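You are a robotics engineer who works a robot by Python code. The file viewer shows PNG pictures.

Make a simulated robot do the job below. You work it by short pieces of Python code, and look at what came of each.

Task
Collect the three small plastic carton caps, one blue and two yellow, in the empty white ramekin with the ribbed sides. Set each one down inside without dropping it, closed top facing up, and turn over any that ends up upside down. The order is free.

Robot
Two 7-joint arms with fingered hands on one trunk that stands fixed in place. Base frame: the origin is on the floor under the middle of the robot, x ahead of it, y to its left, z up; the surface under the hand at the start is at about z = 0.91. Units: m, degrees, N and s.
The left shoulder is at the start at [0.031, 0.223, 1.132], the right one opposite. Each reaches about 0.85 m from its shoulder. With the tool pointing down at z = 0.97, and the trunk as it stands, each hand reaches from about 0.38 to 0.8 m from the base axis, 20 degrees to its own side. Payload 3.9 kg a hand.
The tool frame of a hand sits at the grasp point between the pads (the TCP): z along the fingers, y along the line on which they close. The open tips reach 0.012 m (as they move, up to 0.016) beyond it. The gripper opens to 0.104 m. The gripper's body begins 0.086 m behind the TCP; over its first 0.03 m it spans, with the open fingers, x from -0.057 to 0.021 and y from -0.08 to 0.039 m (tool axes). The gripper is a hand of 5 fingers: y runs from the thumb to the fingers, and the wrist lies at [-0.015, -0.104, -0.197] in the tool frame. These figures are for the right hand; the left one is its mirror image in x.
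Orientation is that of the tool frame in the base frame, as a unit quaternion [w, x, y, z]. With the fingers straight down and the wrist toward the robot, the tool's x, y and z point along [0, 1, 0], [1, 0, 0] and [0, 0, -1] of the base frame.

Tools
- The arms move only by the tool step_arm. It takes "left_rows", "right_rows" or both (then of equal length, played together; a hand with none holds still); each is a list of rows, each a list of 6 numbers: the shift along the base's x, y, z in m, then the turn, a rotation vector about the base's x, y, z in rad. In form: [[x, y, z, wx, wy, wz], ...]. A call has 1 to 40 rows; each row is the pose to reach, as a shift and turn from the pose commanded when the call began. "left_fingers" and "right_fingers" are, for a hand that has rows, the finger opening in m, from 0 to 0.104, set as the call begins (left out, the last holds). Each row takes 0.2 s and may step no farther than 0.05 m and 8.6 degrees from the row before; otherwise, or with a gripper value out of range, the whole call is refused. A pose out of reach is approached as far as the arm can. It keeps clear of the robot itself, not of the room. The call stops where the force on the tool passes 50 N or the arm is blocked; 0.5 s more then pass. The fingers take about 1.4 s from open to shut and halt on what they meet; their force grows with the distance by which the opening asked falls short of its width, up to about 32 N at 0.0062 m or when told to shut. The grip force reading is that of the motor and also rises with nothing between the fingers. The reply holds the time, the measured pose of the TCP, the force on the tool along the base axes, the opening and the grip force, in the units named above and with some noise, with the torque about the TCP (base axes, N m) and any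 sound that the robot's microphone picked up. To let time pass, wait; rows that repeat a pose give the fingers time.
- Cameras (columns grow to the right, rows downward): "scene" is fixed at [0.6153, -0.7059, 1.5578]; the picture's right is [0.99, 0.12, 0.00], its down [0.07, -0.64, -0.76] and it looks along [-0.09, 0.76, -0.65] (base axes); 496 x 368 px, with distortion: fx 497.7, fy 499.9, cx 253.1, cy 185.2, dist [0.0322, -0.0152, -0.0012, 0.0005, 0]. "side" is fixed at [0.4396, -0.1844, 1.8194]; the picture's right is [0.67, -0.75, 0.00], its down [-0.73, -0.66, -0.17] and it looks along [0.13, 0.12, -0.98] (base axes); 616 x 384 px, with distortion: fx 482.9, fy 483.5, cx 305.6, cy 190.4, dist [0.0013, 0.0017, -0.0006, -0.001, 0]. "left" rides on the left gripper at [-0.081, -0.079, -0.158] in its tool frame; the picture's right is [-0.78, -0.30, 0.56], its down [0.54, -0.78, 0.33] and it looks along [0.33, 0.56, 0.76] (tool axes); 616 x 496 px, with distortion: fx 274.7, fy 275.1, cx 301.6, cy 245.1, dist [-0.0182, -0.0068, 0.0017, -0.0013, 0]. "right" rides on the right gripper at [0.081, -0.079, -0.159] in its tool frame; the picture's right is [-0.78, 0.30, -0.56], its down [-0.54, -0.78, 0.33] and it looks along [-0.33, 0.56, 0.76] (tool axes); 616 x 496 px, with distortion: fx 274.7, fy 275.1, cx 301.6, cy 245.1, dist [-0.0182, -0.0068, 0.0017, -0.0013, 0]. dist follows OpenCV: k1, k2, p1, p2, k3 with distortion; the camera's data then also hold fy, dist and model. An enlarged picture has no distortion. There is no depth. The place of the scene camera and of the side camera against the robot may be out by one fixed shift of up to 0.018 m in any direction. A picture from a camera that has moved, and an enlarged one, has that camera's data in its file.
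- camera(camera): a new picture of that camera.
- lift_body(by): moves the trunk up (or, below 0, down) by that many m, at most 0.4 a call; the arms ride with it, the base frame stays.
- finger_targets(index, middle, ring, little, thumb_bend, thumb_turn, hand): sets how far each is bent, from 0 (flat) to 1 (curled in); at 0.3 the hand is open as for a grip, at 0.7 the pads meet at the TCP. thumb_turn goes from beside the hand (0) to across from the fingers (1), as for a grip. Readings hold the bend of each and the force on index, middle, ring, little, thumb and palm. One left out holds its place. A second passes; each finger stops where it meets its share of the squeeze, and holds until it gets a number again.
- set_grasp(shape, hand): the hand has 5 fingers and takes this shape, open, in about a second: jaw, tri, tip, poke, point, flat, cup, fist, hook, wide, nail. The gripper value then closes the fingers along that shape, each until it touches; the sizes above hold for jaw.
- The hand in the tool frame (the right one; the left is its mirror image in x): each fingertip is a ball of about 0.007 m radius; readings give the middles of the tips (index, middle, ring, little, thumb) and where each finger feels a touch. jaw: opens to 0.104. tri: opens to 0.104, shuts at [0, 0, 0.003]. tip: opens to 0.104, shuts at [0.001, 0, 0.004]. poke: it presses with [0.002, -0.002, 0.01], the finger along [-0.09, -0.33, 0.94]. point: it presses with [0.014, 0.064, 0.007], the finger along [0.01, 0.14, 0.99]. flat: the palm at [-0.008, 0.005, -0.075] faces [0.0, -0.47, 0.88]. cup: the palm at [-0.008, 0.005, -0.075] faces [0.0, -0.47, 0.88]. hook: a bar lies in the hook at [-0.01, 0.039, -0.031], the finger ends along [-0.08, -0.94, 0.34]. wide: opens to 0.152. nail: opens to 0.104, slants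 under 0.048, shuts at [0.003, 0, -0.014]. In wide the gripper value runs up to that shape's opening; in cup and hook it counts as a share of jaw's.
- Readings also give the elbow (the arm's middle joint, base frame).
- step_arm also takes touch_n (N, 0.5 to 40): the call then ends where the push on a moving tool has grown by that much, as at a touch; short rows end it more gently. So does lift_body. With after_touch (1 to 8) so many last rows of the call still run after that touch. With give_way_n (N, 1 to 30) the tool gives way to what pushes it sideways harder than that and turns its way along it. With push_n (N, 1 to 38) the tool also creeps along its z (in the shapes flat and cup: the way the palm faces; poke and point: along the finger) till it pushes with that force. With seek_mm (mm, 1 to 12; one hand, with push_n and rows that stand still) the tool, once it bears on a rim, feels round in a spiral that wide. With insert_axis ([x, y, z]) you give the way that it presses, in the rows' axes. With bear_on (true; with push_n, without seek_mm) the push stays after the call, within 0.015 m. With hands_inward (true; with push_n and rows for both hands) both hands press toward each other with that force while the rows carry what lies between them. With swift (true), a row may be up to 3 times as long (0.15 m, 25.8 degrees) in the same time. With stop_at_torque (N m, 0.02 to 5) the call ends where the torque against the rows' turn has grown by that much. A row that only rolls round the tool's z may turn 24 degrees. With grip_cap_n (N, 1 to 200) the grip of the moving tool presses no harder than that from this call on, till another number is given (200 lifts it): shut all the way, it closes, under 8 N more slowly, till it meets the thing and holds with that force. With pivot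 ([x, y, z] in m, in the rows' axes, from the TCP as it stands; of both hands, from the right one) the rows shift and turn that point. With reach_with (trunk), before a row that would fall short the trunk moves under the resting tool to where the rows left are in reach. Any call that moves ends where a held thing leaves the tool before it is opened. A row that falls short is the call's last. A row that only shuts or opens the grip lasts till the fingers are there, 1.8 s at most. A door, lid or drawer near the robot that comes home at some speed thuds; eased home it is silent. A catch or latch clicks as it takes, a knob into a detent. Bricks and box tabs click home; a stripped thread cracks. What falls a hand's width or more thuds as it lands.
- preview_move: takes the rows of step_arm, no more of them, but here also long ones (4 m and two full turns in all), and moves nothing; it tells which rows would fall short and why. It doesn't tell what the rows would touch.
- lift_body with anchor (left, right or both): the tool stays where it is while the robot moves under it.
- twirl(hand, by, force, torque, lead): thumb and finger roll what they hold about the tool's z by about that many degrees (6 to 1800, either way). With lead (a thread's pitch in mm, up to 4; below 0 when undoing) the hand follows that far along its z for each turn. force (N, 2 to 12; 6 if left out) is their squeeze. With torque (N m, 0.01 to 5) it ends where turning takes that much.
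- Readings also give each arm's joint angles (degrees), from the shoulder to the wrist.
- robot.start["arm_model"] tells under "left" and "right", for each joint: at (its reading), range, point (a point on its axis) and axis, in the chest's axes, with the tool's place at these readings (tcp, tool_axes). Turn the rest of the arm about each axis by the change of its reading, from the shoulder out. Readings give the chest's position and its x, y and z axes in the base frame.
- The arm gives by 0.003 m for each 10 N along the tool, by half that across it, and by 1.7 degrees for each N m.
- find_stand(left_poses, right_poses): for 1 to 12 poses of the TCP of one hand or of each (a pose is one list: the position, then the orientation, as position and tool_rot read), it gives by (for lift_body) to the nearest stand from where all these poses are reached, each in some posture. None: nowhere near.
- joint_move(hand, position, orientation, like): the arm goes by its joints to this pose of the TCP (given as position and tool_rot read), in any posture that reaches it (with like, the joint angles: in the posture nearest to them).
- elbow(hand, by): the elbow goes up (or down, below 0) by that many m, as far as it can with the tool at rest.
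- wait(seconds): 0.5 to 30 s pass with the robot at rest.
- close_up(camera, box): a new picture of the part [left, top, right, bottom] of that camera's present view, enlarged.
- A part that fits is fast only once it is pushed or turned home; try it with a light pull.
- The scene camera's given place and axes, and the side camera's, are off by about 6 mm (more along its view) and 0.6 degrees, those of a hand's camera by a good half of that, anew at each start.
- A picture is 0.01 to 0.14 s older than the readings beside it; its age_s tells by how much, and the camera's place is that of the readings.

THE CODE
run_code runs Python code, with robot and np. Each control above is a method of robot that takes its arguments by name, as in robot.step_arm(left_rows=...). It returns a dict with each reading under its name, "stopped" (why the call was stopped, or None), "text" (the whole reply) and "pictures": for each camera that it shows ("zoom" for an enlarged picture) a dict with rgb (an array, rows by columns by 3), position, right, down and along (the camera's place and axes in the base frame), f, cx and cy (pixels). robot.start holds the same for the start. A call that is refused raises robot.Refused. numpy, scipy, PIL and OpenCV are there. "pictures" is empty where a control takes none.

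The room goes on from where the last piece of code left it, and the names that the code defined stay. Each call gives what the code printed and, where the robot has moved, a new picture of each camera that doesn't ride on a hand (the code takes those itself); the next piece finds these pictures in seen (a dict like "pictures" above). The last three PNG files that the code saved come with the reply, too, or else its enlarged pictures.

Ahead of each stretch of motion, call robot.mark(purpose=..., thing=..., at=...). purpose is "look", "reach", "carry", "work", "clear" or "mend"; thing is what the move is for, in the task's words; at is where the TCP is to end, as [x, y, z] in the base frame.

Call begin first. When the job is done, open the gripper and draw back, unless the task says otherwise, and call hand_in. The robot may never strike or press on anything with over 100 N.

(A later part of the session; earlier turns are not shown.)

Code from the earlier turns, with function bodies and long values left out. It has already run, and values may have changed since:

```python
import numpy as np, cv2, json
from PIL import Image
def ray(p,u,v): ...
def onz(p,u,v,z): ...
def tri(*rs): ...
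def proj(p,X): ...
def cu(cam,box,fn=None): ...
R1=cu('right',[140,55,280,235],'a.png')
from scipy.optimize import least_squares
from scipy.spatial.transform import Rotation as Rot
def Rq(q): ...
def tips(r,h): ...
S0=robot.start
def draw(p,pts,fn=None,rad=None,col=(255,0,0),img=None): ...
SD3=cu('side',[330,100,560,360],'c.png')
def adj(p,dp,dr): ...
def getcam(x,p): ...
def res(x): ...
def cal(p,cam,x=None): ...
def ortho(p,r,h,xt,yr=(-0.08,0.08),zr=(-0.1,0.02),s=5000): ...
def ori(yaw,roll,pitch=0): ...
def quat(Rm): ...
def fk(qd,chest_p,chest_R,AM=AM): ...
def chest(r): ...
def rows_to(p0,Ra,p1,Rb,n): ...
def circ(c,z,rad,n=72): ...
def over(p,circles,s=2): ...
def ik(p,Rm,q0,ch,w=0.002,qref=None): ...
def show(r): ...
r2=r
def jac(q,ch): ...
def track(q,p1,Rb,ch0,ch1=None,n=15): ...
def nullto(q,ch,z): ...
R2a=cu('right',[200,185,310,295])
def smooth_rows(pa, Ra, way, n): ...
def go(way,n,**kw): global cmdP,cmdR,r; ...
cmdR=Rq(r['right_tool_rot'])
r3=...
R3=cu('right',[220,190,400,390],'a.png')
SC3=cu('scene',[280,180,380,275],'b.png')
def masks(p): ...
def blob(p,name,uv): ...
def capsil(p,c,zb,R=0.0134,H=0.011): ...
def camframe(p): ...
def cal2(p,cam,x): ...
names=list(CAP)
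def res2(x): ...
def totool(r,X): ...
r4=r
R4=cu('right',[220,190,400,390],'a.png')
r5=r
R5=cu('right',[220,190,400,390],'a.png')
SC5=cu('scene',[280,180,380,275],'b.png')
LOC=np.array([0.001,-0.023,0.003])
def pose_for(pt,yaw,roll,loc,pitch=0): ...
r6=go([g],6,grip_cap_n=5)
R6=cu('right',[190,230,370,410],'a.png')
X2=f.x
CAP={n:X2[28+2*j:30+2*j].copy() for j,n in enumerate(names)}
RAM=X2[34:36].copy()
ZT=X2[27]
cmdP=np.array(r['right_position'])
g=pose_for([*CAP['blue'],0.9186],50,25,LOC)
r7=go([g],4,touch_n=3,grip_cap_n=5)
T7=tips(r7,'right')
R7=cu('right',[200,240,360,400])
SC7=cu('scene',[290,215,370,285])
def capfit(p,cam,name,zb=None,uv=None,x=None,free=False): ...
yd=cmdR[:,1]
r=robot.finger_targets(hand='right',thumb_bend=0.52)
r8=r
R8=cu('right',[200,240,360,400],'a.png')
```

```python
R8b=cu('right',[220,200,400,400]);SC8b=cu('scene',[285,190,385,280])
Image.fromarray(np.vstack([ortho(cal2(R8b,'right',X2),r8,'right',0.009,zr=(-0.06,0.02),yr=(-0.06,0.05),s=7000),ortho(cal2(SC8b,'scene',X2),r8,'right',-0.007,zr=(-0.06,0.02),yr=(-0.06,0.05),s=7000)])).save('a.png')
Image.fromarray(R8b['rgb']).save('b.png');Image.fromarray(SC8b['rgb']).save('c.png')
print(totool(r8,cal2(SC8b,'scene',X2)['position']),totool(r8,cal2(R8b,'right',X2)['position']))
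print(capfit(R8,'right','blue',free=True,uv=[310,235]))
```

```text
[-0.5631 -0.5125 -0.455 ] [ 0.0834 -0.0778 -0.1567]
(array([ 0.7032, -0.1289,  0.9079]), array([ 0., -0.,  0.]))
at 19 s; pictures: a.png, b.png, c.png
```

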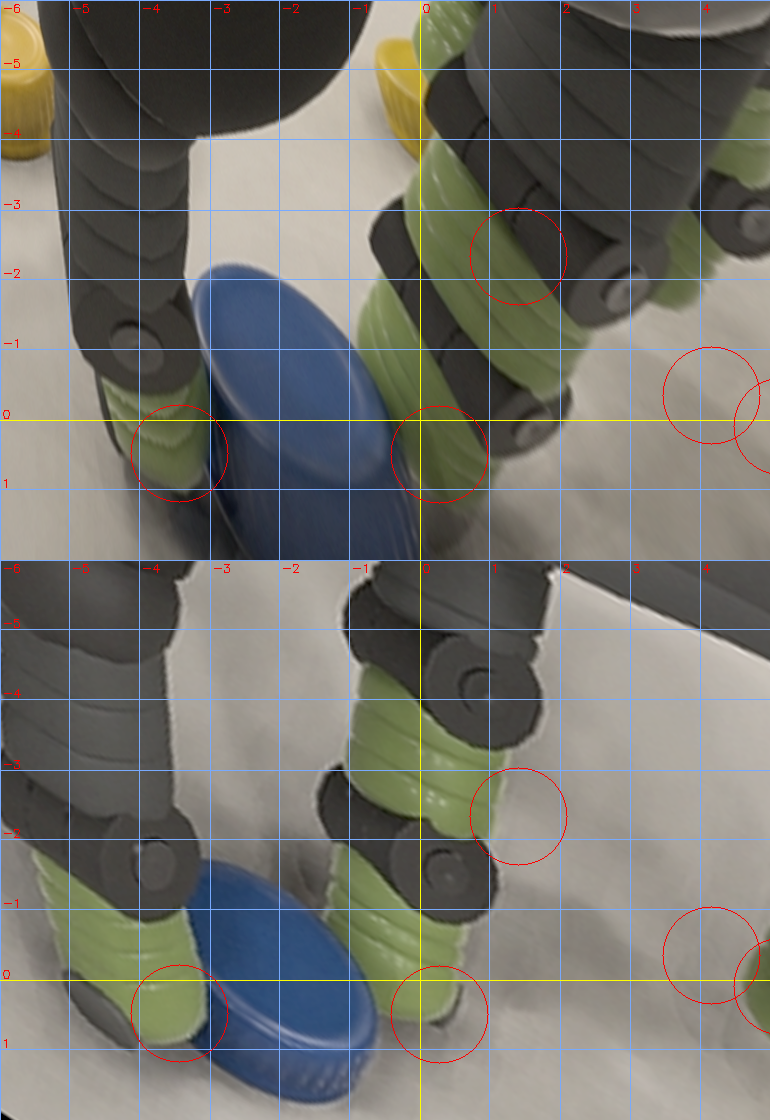

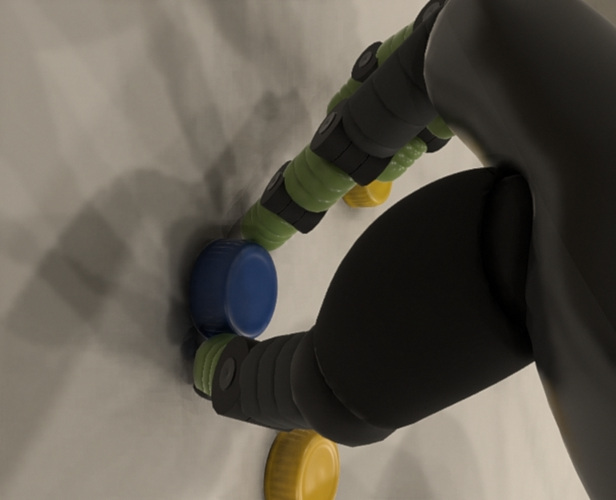

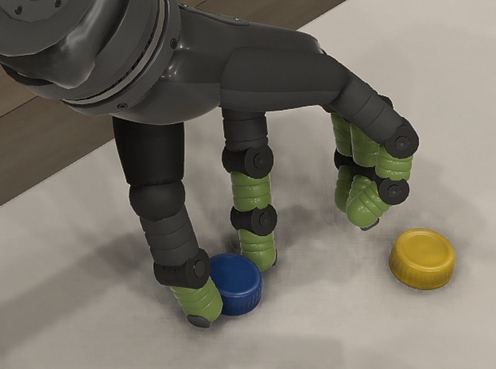

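```python
qR,qS=cal2(R8b,'right',X2),cal2(SC8b,'scene',X2)
xa=Rq(r8['right_tool_rot'])[:,0]
for n,a_,b_,w in [('DIP',(273,186),(261,219),0.008),('PIP',(327,127),(260,161),0.0087),('IP',(228,370),(197,268),0.009),('itip',(266,224),(258,249),0),('ttip',(219,362),(203,306),0)]:
    o1,d1=ray(qR,*a_);o2,d2=ray(qS,*b_)
    X,e=tri((o1-xa*w,d1),(o2+xa*w,d2));print(n,totool(r8,X),np.array(e))
```

```text
DIP [ 0.0067  0.0071 -0.012 ] [0.0002 0.0002]
PIP [ 0.0086  0.0158 -0.0352] [0.0003 0.0003]
IP [ 0.0024 -0.0401 -0.0167] [0.0014 0.0014]
itip [0.0045 0.0057 0.0044] [0.001 0.001]
ttip [ 0.0026 -0.0337  0.0079] [0.0006 0.0006]
at 19 s; pictures: none, as the robot has not moved
```

```python
def fmodel(op=0.0,oi=0.0):
    segs=[((0.0013,0.0028-oi,0.0049),(0.0037,0.0065-oi*.8,-0.012),0.0075,0.008),((0.0037,0.0065-oi*.8,-0.012),(0.0056,0.015-oi*.5,-0.035),0.008,0.0085),((0.0056,0.015-oi*.5,-0.035),(0.0095,0.026,-0.075),0.0085,0.009),
     ((-0.0007,-0.0344-op,0.0048),(-0.0005,-0.041-op*.7,-0.015),0.008,0.009),((-0.0005,-0.041-op*.7,-0.015),(0.001,-0.042-op*.2,-0.05),0.009,0.0095)]
    P=[];Rr=[]
    for a_,b_,ra,rb in segs:
        for s in np.linspace(0,1,12): P.append(np.array(a_)*(1-s)+np.array(b_)*s);Rr.append(ra+(rb-ra)*s)
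    return np.array(P),np.array(Rr)
CL=np.array([0.0003,-0.0158,0.0049])
def clear(dx,dy,roll,op=0,oi=0,h=0.0095,pitch=0):
    P,Rr=fmodel(op,oi);W=(P-CL)@ori(0,roll,pitch).T+[dy,dx,h]   # z from ramekin floor
    rad=np.hypot(W[:,0],W[:,1]);z=W[:,2]
    d1=np.hypot(rad-0.0422,z-0.035)-0.0028-Rr
    d2=np.hypot(np.maximum(0.0378-rad,0),np.maximum(z-0.029,0))-Rr
    d=np.minimum(d1,d2);return d[:36].min(),d[36:].min()
for roll in (25,30,-25):
  print('roll',roll)
  for dx in (0.010,0.013,0.015,0.017,0.019):
    dxx=-dx*np.sign(roll)
    best=max(((min(clear(dxx,dy,roll,0.007,0.0027)+clear(dxx,dy,roll)),dy) for dy in np.arange(-0.006,0.006,0.0005)))
    print('  ',dxx,np.round(best,4),np.round(clear(dxx,best[1],roll),4),np.round(clear(dxx,best[1],roll,0.007,0.0027),4))
```

```text
roll 25
   -0.01 [-0.0002  0.0015] [-0.0002  0.005 ] [0.001  0.0001]
   -0.013 [0.0001 0.002 ] [0.0001 0.005 ] [0.0013 0.0002]
   -0.015 [-0.      0.0025] [-0.     0.005] [0.0012 0.0002]
   -0.017 [-0.0003  0.003 ] [-0.0003  0.0047] [0.0011 0.0001]
   -0.019 [-0.0006  0.003 ] [-0.0002  0.0039] [ 0.0012 -0.0006]
roll 30
   -0.01 [-0.0013  0.0005] [-0.0013  0.004 ] [-0.0003 -0.0008]
   -0.013 [-0.0008  0.001 ] [-0.0008  0.0043] [ 0.0003 -0.0005]
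   -0.015 [-0.0006  0.0015] [-0.0006  0.0044] [ 0.0004 -0.0004]
   -0.017 [-0.0006  0.002 ] [-0.0006  0.0043] [ 0.0005 -0.0003]
   -0.019 [-0.0008  0.0025] [-0.0008  0.0041] [ 0.0004 -0.0006]
roll -25
   0.01 [0.0014 0.003 ] [0.0014 0.0065] [0.0029 0.0017]
   0.013 [0.0012 0.003 ] [0.0012 0.0063] [0.0027 0.0014]
   0.015 [0.0009 0.003 ] [0.0009 0.0058] [0.0024 0.0011]
   0.017 [0.0004 0.003 ] [0.0004 0.0052] [0.002  0.0006]
   0.019 [-0.0002  0.003 ] [-0.0002  0.0045] [ 0.0014 -0.    ]
at 19 s; pictures: none, as the robot has not moved
```

```python
sc=cal2(robot.start['pictures']['scene'],'scene',X2);sdq=cal2(SD3,'side',X2)
BOWL={}
for n,ps,pc in [('white',[(354,123),(479,123),(416,62),(416,185)],[(339.5,330),(385,292.5),(453,352),(356,301),(432,312)]),('steel',[(318,280),(479,280),(398,198),(398,360)],[(272,324),(204,367),(340,367),(232,335),(312,335)])]:
    def e(x):
        return [np.linalg.norm(onz(q,u,v,x[2])[:2]-x[:2])-x[3] for q,pp in ((sdq,ps),(sc,pc)) for u,v in pp]
    f=least_squares(e,[0.7,-0.35,1.0,0.08]);BOWL[n]=f.x;print(n,f.x,np.abs(f.fun).max())
# hand envelope points (tool frame) with radii
HP=[((-0.05,0.012,-0.072),0.01),((-0.048,-0.02,-0.09),0.012),((-0.043,-0.05,-0.115),0.016),((-0.02,-0.065,-0.135),0.035),((-0.015,-0.104,-0.197),0.06),((0.081,-0.079,-0.159),0.03),
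    ((-0.011,0.06,-0.04),0.01),((-0.011,0.062,0.003),0.008),((-0.03,0.055,-0.04),0.01),((-0.03,0.06,0),0.008),((-0.055,0.04,-0.055),0.009),((-0.053,0.035,-0.033),0.009),((-0.053,0.014,-0.023),0.008)]
def bowlclear(p,Rm,HP=HP):
    out=[]
    for n,(bx,by,bz,br) in BOWL.items():
        ds=[]
        for pt,rr in HP:
            W=p+Rm@np.array(pt);rad=np.hypot(W[0]-bx,W[1]-by)
            ds.append(np.hypot(max(rad-br,0),max(W[2]-bz,0))-rr)
        out.append((n,round(min(ds),3),int(np.argmin(ds))))
    return out
def place(yaw,roll,dx,dy,h=0.0,RAMc=None,loc=None):
    c=RAM if RAMc is None else RAMc;Ry=ori(yaw,0)
    pt=np.r_[c,0.917+0.0095+h]+Ry[:,0]*dx+Ry[:,1]*dy
    return pose_for(pt,yaw,roll,CL if loc is None else loc)
for yaw,roll in [(60,25),(70,25),(80,25),(-60,25),(-50,25),(-40,25),(10,-22),(20,-22),(30,-22)]:
    g=place(yaw,roll,-0.017*np.sign(roll),0.002)
    q=track(r['right_joint angles'],*g,chest(r));print(yaw,roll,bowlclear(*g),q.round(0),fk(q,*chest(r))[2][3])
```

```text
white [ 0.7823 -0.3144  0.9747  0.0753] 0.0009309570927468619
steel [ 0.6225 -0.4091  0.9823  0.092 ] 0.001616363180557731
60 25 [('white', np.float64(0.104), 12), ('steel', np.float64(0.084), 12)] [ 136.   57. -111.  107.   93.  -50.  -15.] [ 0.2471 -0.4843  1.1023]
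70 25 [('white', np.float64(0.111), 12), ('steel', np.float64(0.085), 3)] [ 132.   58. -106.  105.  102.  -51.  -32.] [ 0.2479 -0.4884  1.0891]
80 25 [('white', np.float64(0.119), 12), ('steel', np.float64(0.078), 3)] [ 127.   58. -101.  101.  111.  -53.  -48.] [ 0.2517 -0.4895  1.077 ]
-60 25 [('white', np.float64(0.111), 6), ('steel', np.float64(0.013), 7)] [ 140.   20. -128.   81.   97. -106.   95.] [ 0.3367 -0.3193  1.18  ]
-50 25 [('white', np.float64(0.1), 6), ('steel', np.float64(0.009), 9)] [ 141.   22. -128.   86.   93. -102.   90.] [ 0.3294 -0.3301  1.1842]
-40 25 [('white', np.float64(0.091), 6), ('steel', np.float64(0.007), 9)] [ 143.   25. -127.   91.   89.  -97.   84.] [ 0.3217 -0.3427  1.1868]
10 -22 [('white', np.float64(0.082), 10), ('steel', np.float64(0.032), 0)] [ 133.   59. -110.  102.  102.  -51.   39.] [ 0.24   -0.4934  1.0886]
20 -22 [('white', np.float64(0.079), 10), ('steel', np.float64(0.031), 1)] [ 129.   59. -106.   98.  112.  -53.   22.] [ 0.2473 -0.4912  1.081 ]
30 -22 [('white', np.float64(0.08), 10), ('steel', np.float64(0.031), 1)] [ 126.   57. -103.   93.  120.  -57.    8.] [ 0.2577 -0.4863  1.0741]
at 19 s; pictures: none, as the robot has not moved
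```

```python
def arc_rows(pa,Ra,pb,Rb,n,loc,up,down,t0=0.15,t1=0.9,peak=0.0):
    # point 'loc' of the tool goes a->b: rises first, travels, then sinks
    a=pa+Ra@loc;b=pb+Rb@loc;rv=Rot.from_matrix(Rb@Ra.T).as_rotvec();ss=lambda t:(lambda u:3*u*u-2*u**3)(np.clip(t,0,1))
    rows=[];W=[]
    for k in range(1,n+1):
        t=k/n;u=np.clip((t-t0)/(t1-t0),0,1);s=0.5*u+0.5*ss(u)
        z=a[2]+(peak-a[2])*ss(t/up)+(b[2]-peak)*ss((t-down)/(1-down))
        w=np.r_[a[:2]+(b[:2]-a[:2])*s,z];Rm=Rot.from_rotvec(rv*s).as_matrix()@Ra
        rows.append([*map(float,w-Rm@loc-pa),*map(float,rv*s)]);W.append(w)
    return rows,np.array(W)
def run(rows,tgt,**kw):
    global cmdP,cmdR,r
    r=robot.step_arm(right_rows=rows,**kw)
    if r['stopped'] is None: cmdP,cmdR=np.array(tgt[0]),tgt[1]
    else: cmdP=np.array(r['right_position']);cmdR=Rq(r['right_tool_rot'])
    show(r);print('   off',np.array(r['right_position'])-tgt[0],np.degrees(Rot.from_matrix(Rq(r['right_tool_rot'])@tgt[1].T).as_rotvec()))
    return r
g=place(78,25,-0.017,0.002,h=0.046)
rows,W=arc_rows(cmdP,cmdR,*g,13,CL,0.5,0.7,t0=0.18,t1=0.95,peak=0.99);print(W)
print(robot.preview_move(right_rows=rows)['text'])
robot.mark(purpose='carry',thing='blue carton cap',at=place(78,25,-0.017,0.002)[0].tolist())
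r9=run(rows,g)
R9=cu('right',[120,190,400,450],'a.png');SC9=cu('scene',[185,190,315,325],'b.png');L9=cu('left',[480,0,616,150],'c.png')
```

```text
[[ 0.7046 -0.1306  0.9204]
 [ 0.7046 -0.1306  0.9325]
 [ 0.6994 -0.1343  0.9486]
 [ 0.6888 -0.1421  0.9655]
 [ 0.6755 -0.1518  0.98  ]
 [ 0.6603 -0.1629  0.9887]
 [ 0.644  -0.1748  0.99  ]
 [ 0.6275 -0.1868  0.99  ]
 [ 0.6115 -0.1985  0.99  ]
 [ 0.5968 -0.2092  0.9876]
 [ 0.5842 -0.2184  0.9816]
 [ 0.5745 -0.2254  0.9754]
 [ 0.572  -0.2273  0.9725]]
every row is in reach
right fingertips at the last pose, as now bent (base frame): [[0.574, -0.21, 0.973], [0.594, -0.164, 0.982], [0.604, -0.177, 0.993], [0.613, -0.207, 1.022], [0.568, -0.247, 0.974]]
t 22.5 stopped None
   position [0.5722, -0.2125, 0.977]
   tool_rot [0.214, 0.103, 0.971, -0.022]
   ft_force [0.2, 0.4, 0.8]
   ft_torque [-0.01, 0.0, 0.07]
   finger_gap 0.023
   grip_force 3.9
   bend [0.7, 0.36, 0.44, 0.68, 0.46, 1.0]
   finger forces [3.8, 0.1, 0.1, 0.0, 3.9, 0.1]
   fingertips [[0.0018, 0.001, 0.003], [-0.011, 0.0518, 0.0009], [-0.0273, 0.0432, -0.0039], [-0.0531, 0.014, -0.0234], [0.0011, -0.0363, 0.004]]
   joint angles [132.3, 56.4, -99.3, 98.5, 112.7, -58.8, -44.6]
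   elbow [0.2531, -0.4857, 1.0938]
   chest [0.0403, -0.0007, 1.0097] [0.9715, 0.0003, -0.2369] [-0.135, 0.257] left [0.4352, 0.0423, 1.0754]
   right_touch [[0.0023, -0.004, 0.0026], None, None, None, [0.0009, -0.0305, 0.0039]]
   off [-0.0013 -0.001  -0.0001] [ 0.1077  0.1311 -0.0929]
at 22 s; pictures: scene, side, a.png, b.png, c.png
```

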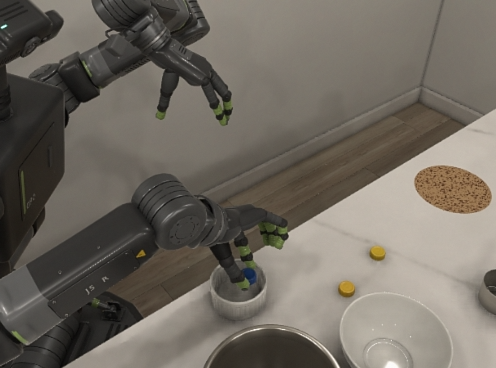

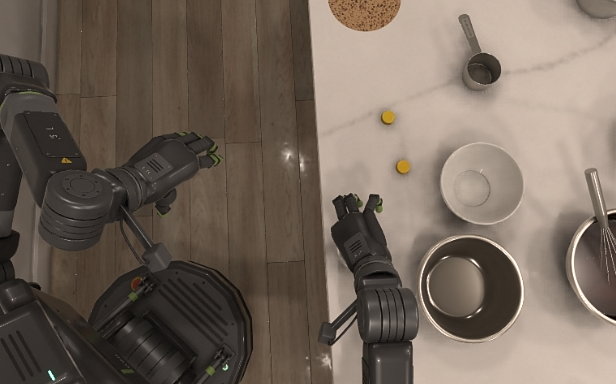

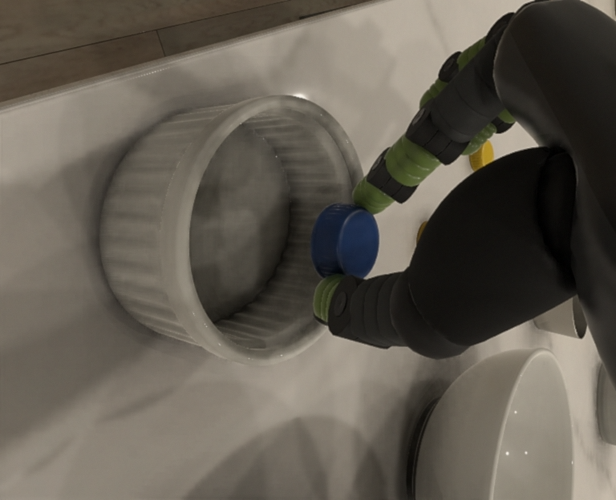

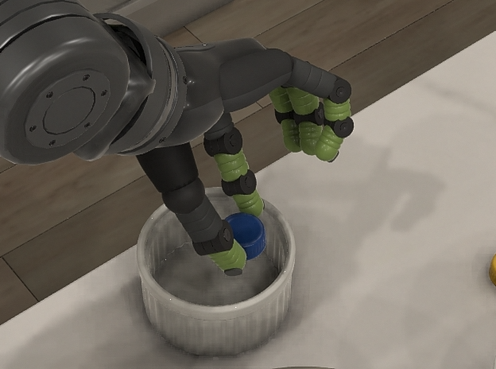

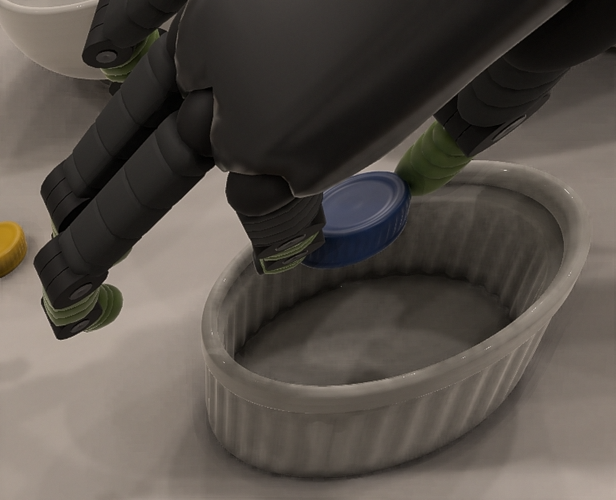

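```python
pairs=[(S0,R1),(r2,R2a),(r3,R3),(r4,R4),(r5,R5),(r6,R6),(r7,R7),(r8,R8),(r9,R9)]
cp=np.mean([totool(a_,p['position']) for a_,p in pairs],0)
cF=Rot.from_matrix([Rq(a_['right_tool_rot']).T@camframe(p) for a_,p in pairs]).mean().as_matrix()
print(cp,np.std([totool(a_,p['position']) for a_,p in pairs],0))
def handcam(p,P,Rm):
    q=dict(p);q['position']=P+Rm@cp;F=Rm@cF;q['right'],q['down'],q['along']=F.T
    return cal2(q,'right',X2)
def ramcirc(c): return [circ(c,0.952,0.045),circ(c,0.952,0.0394),circ(c,0.917,0.0378),circ(c,0.9097,0.042)]
q=handcam(R9,cmdP,cmdR)
im=over(q,ramcirc(RAM),2)
for t in r9['right_fingertips']:
    X=cmdP+cmdR@t;u,v=proj(q,X)[0];cv2.circle(im,(int(2*u),int(2*v)),int(2*0.007*q['f']/((X-q['position'])@q['along'])),(255,255,0),1)
Image.fromarray(im).save('a.png')
Image.fromarray(draw(cal2(SC9,'scene',X2),(cmdP+np.array(r9['right_fingertips'])@cmdR.T),rad=0.007,img=over(cal2(SC9,'scene',X2),ramcirc(RAM),1))).save('b.png')
```

```text
[ 0.0823 -0.0793 -0.1588] [0.0014 0.0011 0.0007]
at 22 s; pictures: a.png, b.png
```

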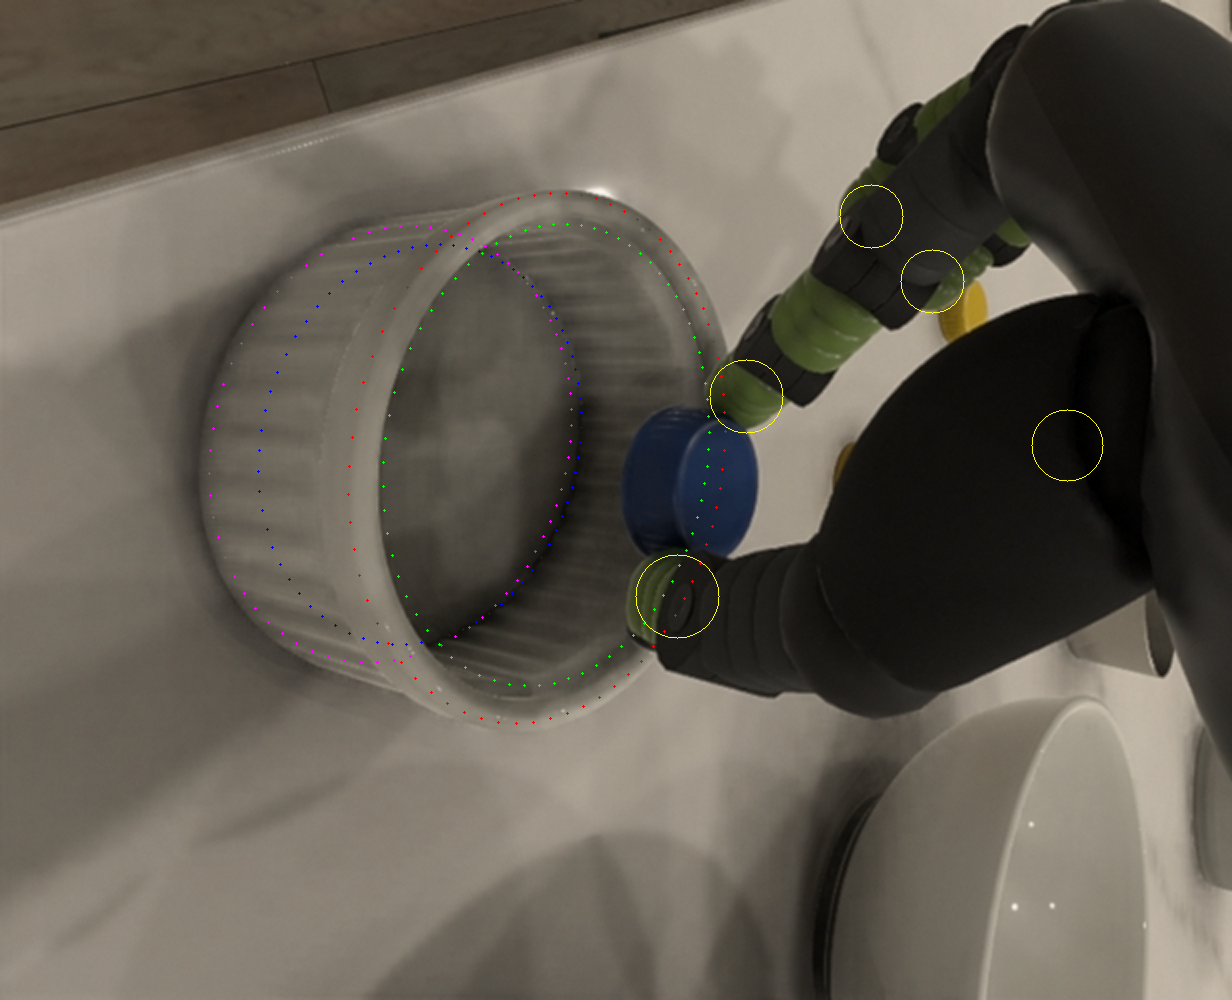

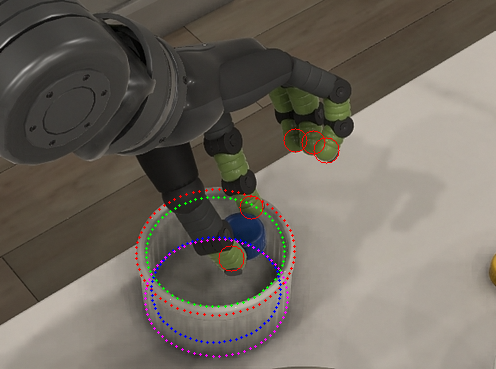

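```python
def lower(tgt,H,extra=0.003):
    # from cmdP (H above tgt) straight to tgt, slow at the end; lateral correction in the first rows
    d=np.array(tgt[0])-cmdP;rv=Rot.from_matrix(tgt[1]@cmdR.T).as_rotvec()
    hs=list(np.linspace(-d[2],0.006,9)[1:])+[0.004,0.0025]+list(np.arange(0.0015,-extra-1e-6,-0.001))
    rows=[]
    for k,h in enumerate(hs):
        s=min(1,(k+1)/2);rows.append([float(d[0]*s),float(d[1]*s),float(d[2]+h),*map(float,rv*s)])
    return rows,(np.array(tgt[0])+[0,0,hs[-1]],tgt[1])
g=place(78,25,-0.017,0.0015)
rows,tg=lower(g,0.046,0.0025)
r10=run(rows,tg,touch_n=1.5);print(g[0]);print(tips(r10,'right'))
R10=cu('right',[160,180,400,450],'a.png');SC10=cu('scene',[190,225,300,325],'b.png');L10=cu('left',[480,0,616,150],'c.png')
```

```text
t 26.1 stopped stopped in row 15 (right hand): the force on the tool changed by as much as was asked; the commanded pose now lies on the row's line, as far along as the tool got
   position [0.572, -0.2137, 0.9304]
   tool_rot [0.214, 0.102, 0.971, -0.023]
   ft_force [0.2, 0.2, 0.1]
   ft_torque [-0.02, 0.03, 0.01]
   finger_gap 0.0232
   grip_force 2.6
   bend [0.7, 0.36, 0.44, 0.67, 0.45, 1.0]
   finger forces [2.6, 0.0, 0.1, 0.1, 2.8, 0.0]
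   fingertips [[0.0018, 0.001, 0.003], [-0.011, 0.0518, 0.0009], [-0.0273, 0.0432, -0.0039], [-0.0519, 0.0147, -0.0223], [-0.0004, -0.0365, 0.0038]]
   joint angles [127.3, 58.5, -100.3, 102.3, 108.6, -53.9, -44.1]
   elbow [0.2491, -0.4901, 1.0751]
   chest [0.0401, -0.0007, 1.0097] [0.9716, 0.0002, -0.2366] [-0.133, 0.258] left [0.4348, 0.0421, 1.0757]
   right_touch [[0.0018, -0.0044, 0.0042], None, None, None, [0.0006, -0.0312, 0.0039]]
   off [-0.0014 -0.0017  0.0018] [-0.0283  0.1454 -0.0063]
[ 0.5734 -0.212   0.9311]
[[ 0.5718 -0.2126  0.9269]
 [ 0.5929 -0.1652  0.9342]
 [ 0.6036 -0.1762  0.9454]
 [ 0.612  -0.2071  0.9724]
 [ 0.5663 -0.2498  0.9272]]
at 26 s; pictures: scene, side, a.png, b.png, c.png
```

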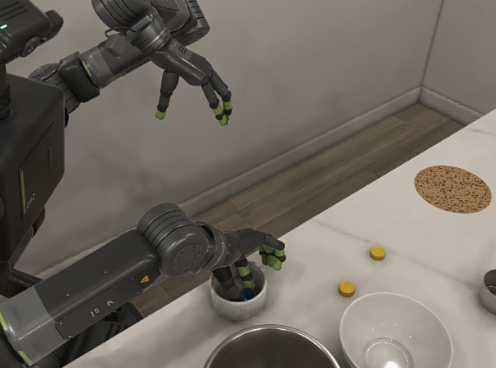

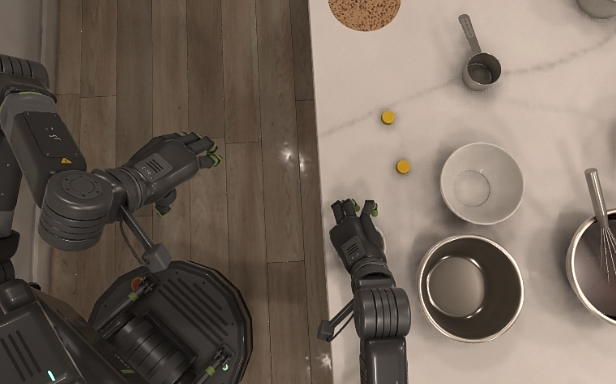

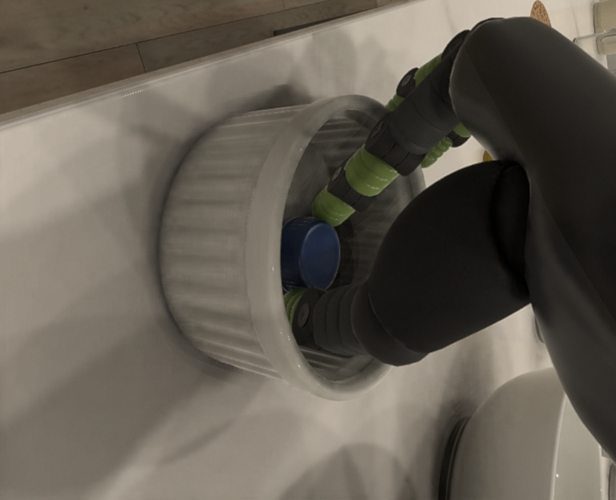

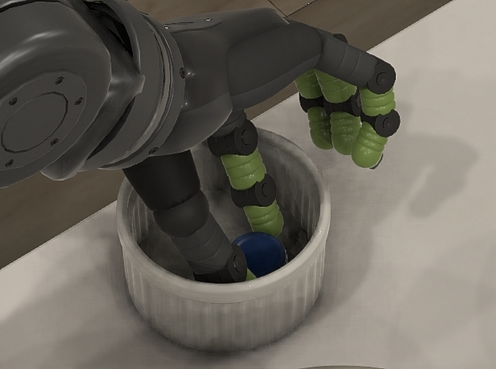

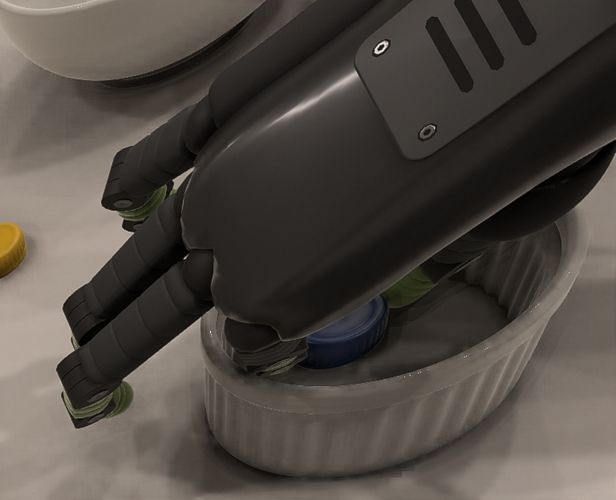

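```python
robot.mark(purpose='clear',thing='blue carton cap',at=[0.565,-0.21,0.99])
r=robot.finger_targets(hand='right',thumb_bend=0.43);show(r);r11=r
R11=cu('right',[220,230,380,410],'a.png');SC11=cu('scene',[200,245,285,325],'b.png');L11=cu('left',[490,35,616,150],'c.png')
```

```text
t 27.4 stopped None
   position [0.572, -0.2138, 0.9308]
   tool_rot [0.214, 0.102, 0.971, -0.023]
   ft_force [0.7, -0.3, 0.9]
   ft_torque [0.05, 0.01, -0.02]
   finger_gap 0.0241
   grip_force 1.5
   bend [0.71, 0.36, 0.44, 0.61, 0.42, 1.0]
   finger forces [1.5, 0.0, 0.0, 0.0, 1.5, 0.1]
   fingertips [[0.003, -0.0014, 0.0015], [-0.011, 0.0518, 0.0009], [-0.0273, 0.0432, -0.0039], [-0.0527, 0.0206, -0.0187], [-0.0021, -0.0406, 0.0035]]
   joint angles [127.4, 58.6, -100.2, 102.3, 108.6, -53.9, -44.1]
   elbow [0.2491, -0.4901, 1.0751]
   chest [0.0402, -0.0007, 1.0097] [0.9716, 0.0002, -0.2367] [-0.133, 0.258] left [0.4348, 0.0421, 1.0758]
   right_touch [[0.0021, -0.007, 0.0024], None, None, None, [-0.0017, -0.0341, 0.0029]]
at 27 s; pictures: scene, side, a.png, b.png, c.png
```

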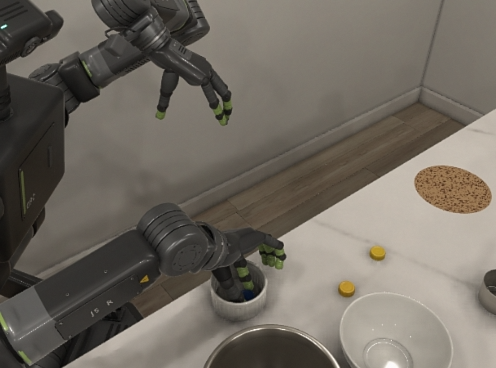

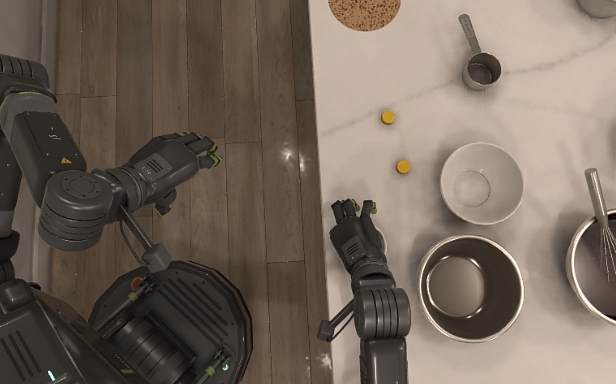

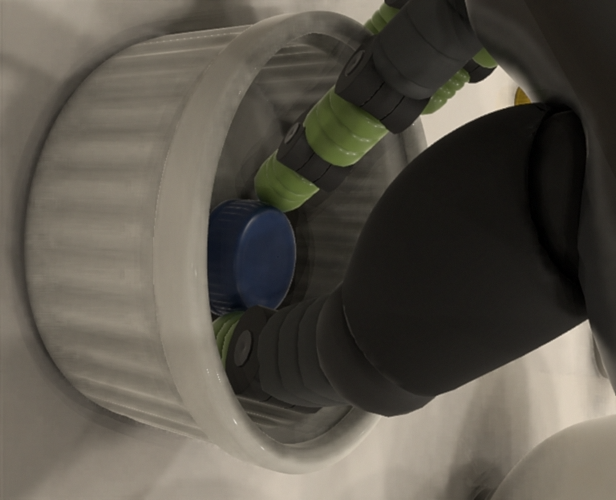

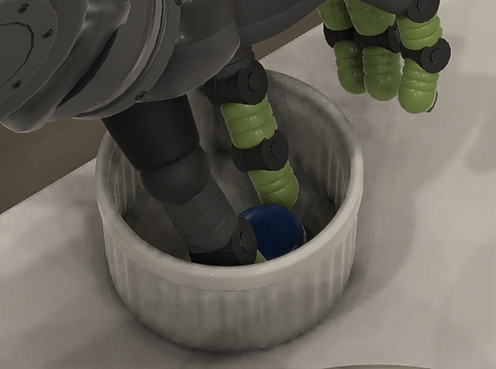

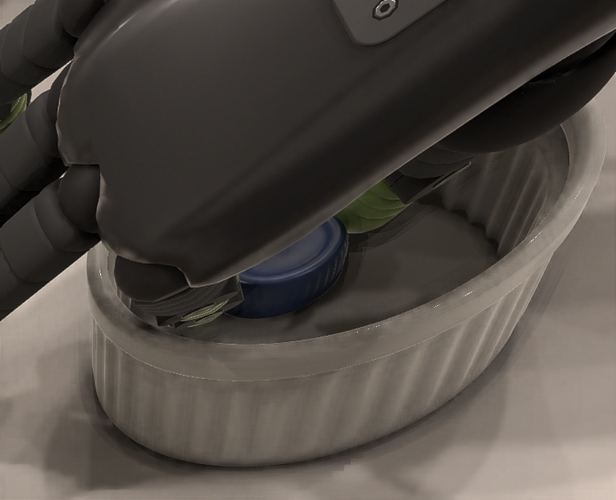

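```python
def common(p,f=1500,c=(330,-40),size=(360,620)):
    M=np.array([[f/p['f'],0,c[0]-p['cx']*f/p['f']],[0,f/p['f'],c[1]-p['cy']*f/p['f']]])
    return cv2.warpAffine(p['rgb'],M,size,flags=cv2.INTER_CUBIC)
ims=[(255*(common(p,c=(300,0),size=(300,800))/255.)**0.7).astype(np.uint8) for p in (R7,R9,R10,R11)]
im=np.hstack(ims)
for v in range(0,800,40): cv2.line(im,(0,v),(im.shape[1],v),(120,170,255),1);cv2.putText(im,str(v),(2,v-2),0,0.4,(255,0,0))
Image.fromarray(im).save('a.png')
```

```text
at 27 s; pictures: a.png
```

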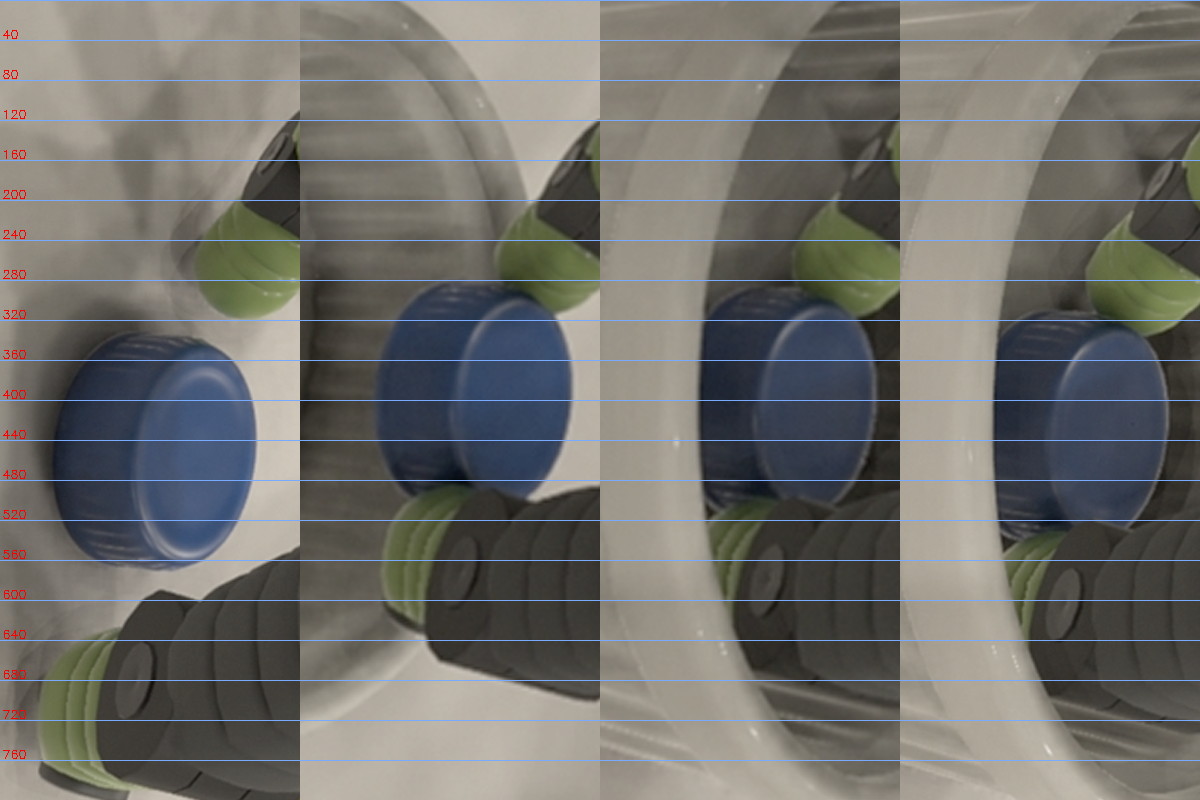

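```python
Pn=np.array([0.572,-0.2137,0.9306]);Rn=ori(78,25)
q=handcam(R11,Pn,Rn)
im=over(q,ramcirc(RAM),2);im=(255*(im/255.)**0.8).astype(np.uint8)
Image.fromarray(im).save('a.png')
cb=Pn+Rn@np.array([0.001,-0.0205,0.003])
Image.fromarray(np.hstack([over(cal2(SC11,'scene',X2),ramcirc(RAM)+[circ(cb,0.928,0.0113,24)],2)])).save('b.png')
Ry=ori(78,0)
for nm,X in (('cap',cb),('thumb',Pn+Rn@[-0.001,-0.0406,0.0035]),('index',Pn+Rn@[0.002,-0.002,0.003])):
    d=np.r_[X[:2]-RAM,0];print(nm,(Ry.T@d)[:2],np.linalg.norm(d))
```

```text
cap [-0.0146 -0.0052] 0.015452576072366855
thumb [-0.0166 -0.0253] 0.030238276972535807
index [-0.0136  0.0133] 0.019066321902965894
at 27 s; pictures: a.png, b.png
```

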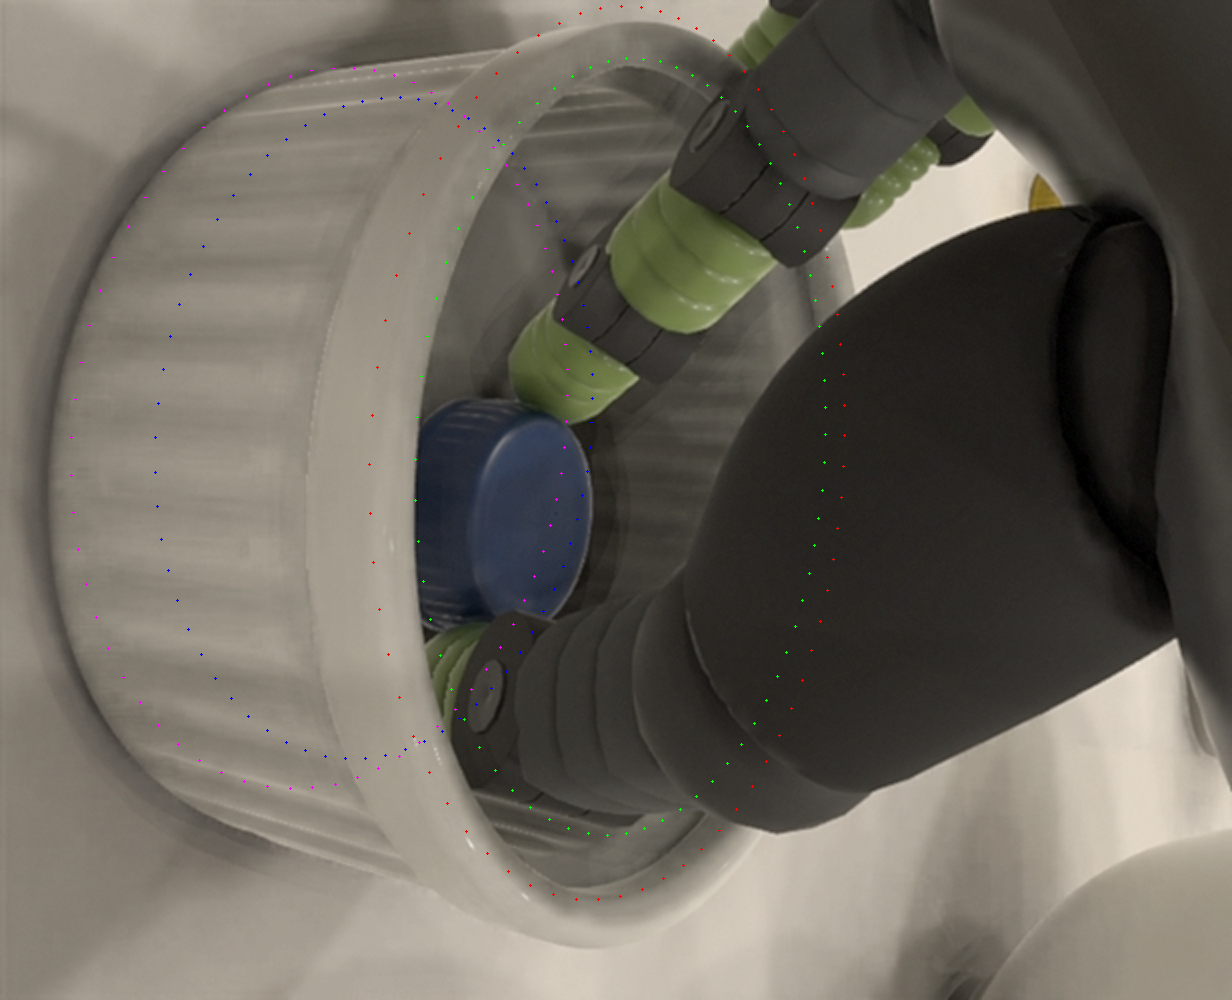

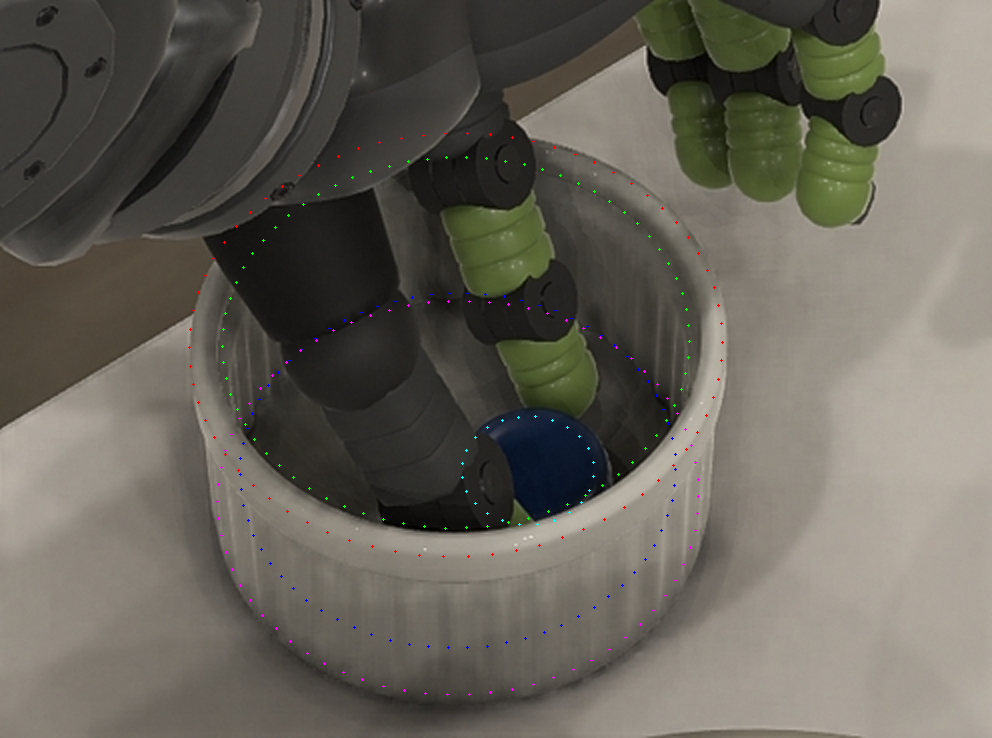

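```python
r=robot.finger_targets(hand='right',thumb_bend=0.405);show(r);r12=r
R12=cu('right',[220,230,380,410],'a.png');SC12=cu('scene',[200,245,285,325],'b.png')
def strip(ps,fn):
    im=np.hstack([(255*(common(p,c=(330,0),size=(380,800))/255.)**0.7).astype(np.uint8) for p in ps])
    for v in range(0,800,40): cv2.line(im,(0,v),(im.shape[1],v),(120,170,255),1);cv2.putText(im,str(v),(2,v-2),0,0.4,(255,0,0))
    Image.fromarray(im).save(fn)
strip((R7,R11,R12),'c.png')
```

```text
t 28.4 stopped None
   position [0.5716, -0.2127, 0.9313]
   tool_rot [0.214, 0.103, 0.971, -0.022]
   ft_force [-0.3, -1.0, 1.0]
   ft_torque [0.02, 0.01, 0.01]
   finger_gap 0.0272
   grip_force 0.4
   bend [0.71, 0.36, 0.44, 0.58, 0.37, 1.0]
   finger forces [0.6, 0.0, 0.1, 0.1, 0.5, 0.0]
   fingertips [[0.0041, -0.0019, 0.0028], [-0.011, 0.0518, 0.0009], [-0.0273, 0.0432, -0.0039], [-0.051, 0.0252, -0.018], [-0.0017, -0.0434, 0.0042]]
   joint angles [127.4, 58.6, -100.2, 102.3, 108.6, -53.9, -44.1]
   elbow [0.2491, -0.4901, 1.0751]
   chest [0.0401, -0.0007, 1.0097] [0.9716, 0.0002, -0.2366] [-0.133, 0.258] left [0.4348, 0.0421, 1.0758]
   right_touch [[0.0099, 0.0196, -0.0321], None, None, None, [-0.0075, -0.0471, 0.0108]]
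at 28 s; pictures: scene, side, a.png, b.png, c.png
```

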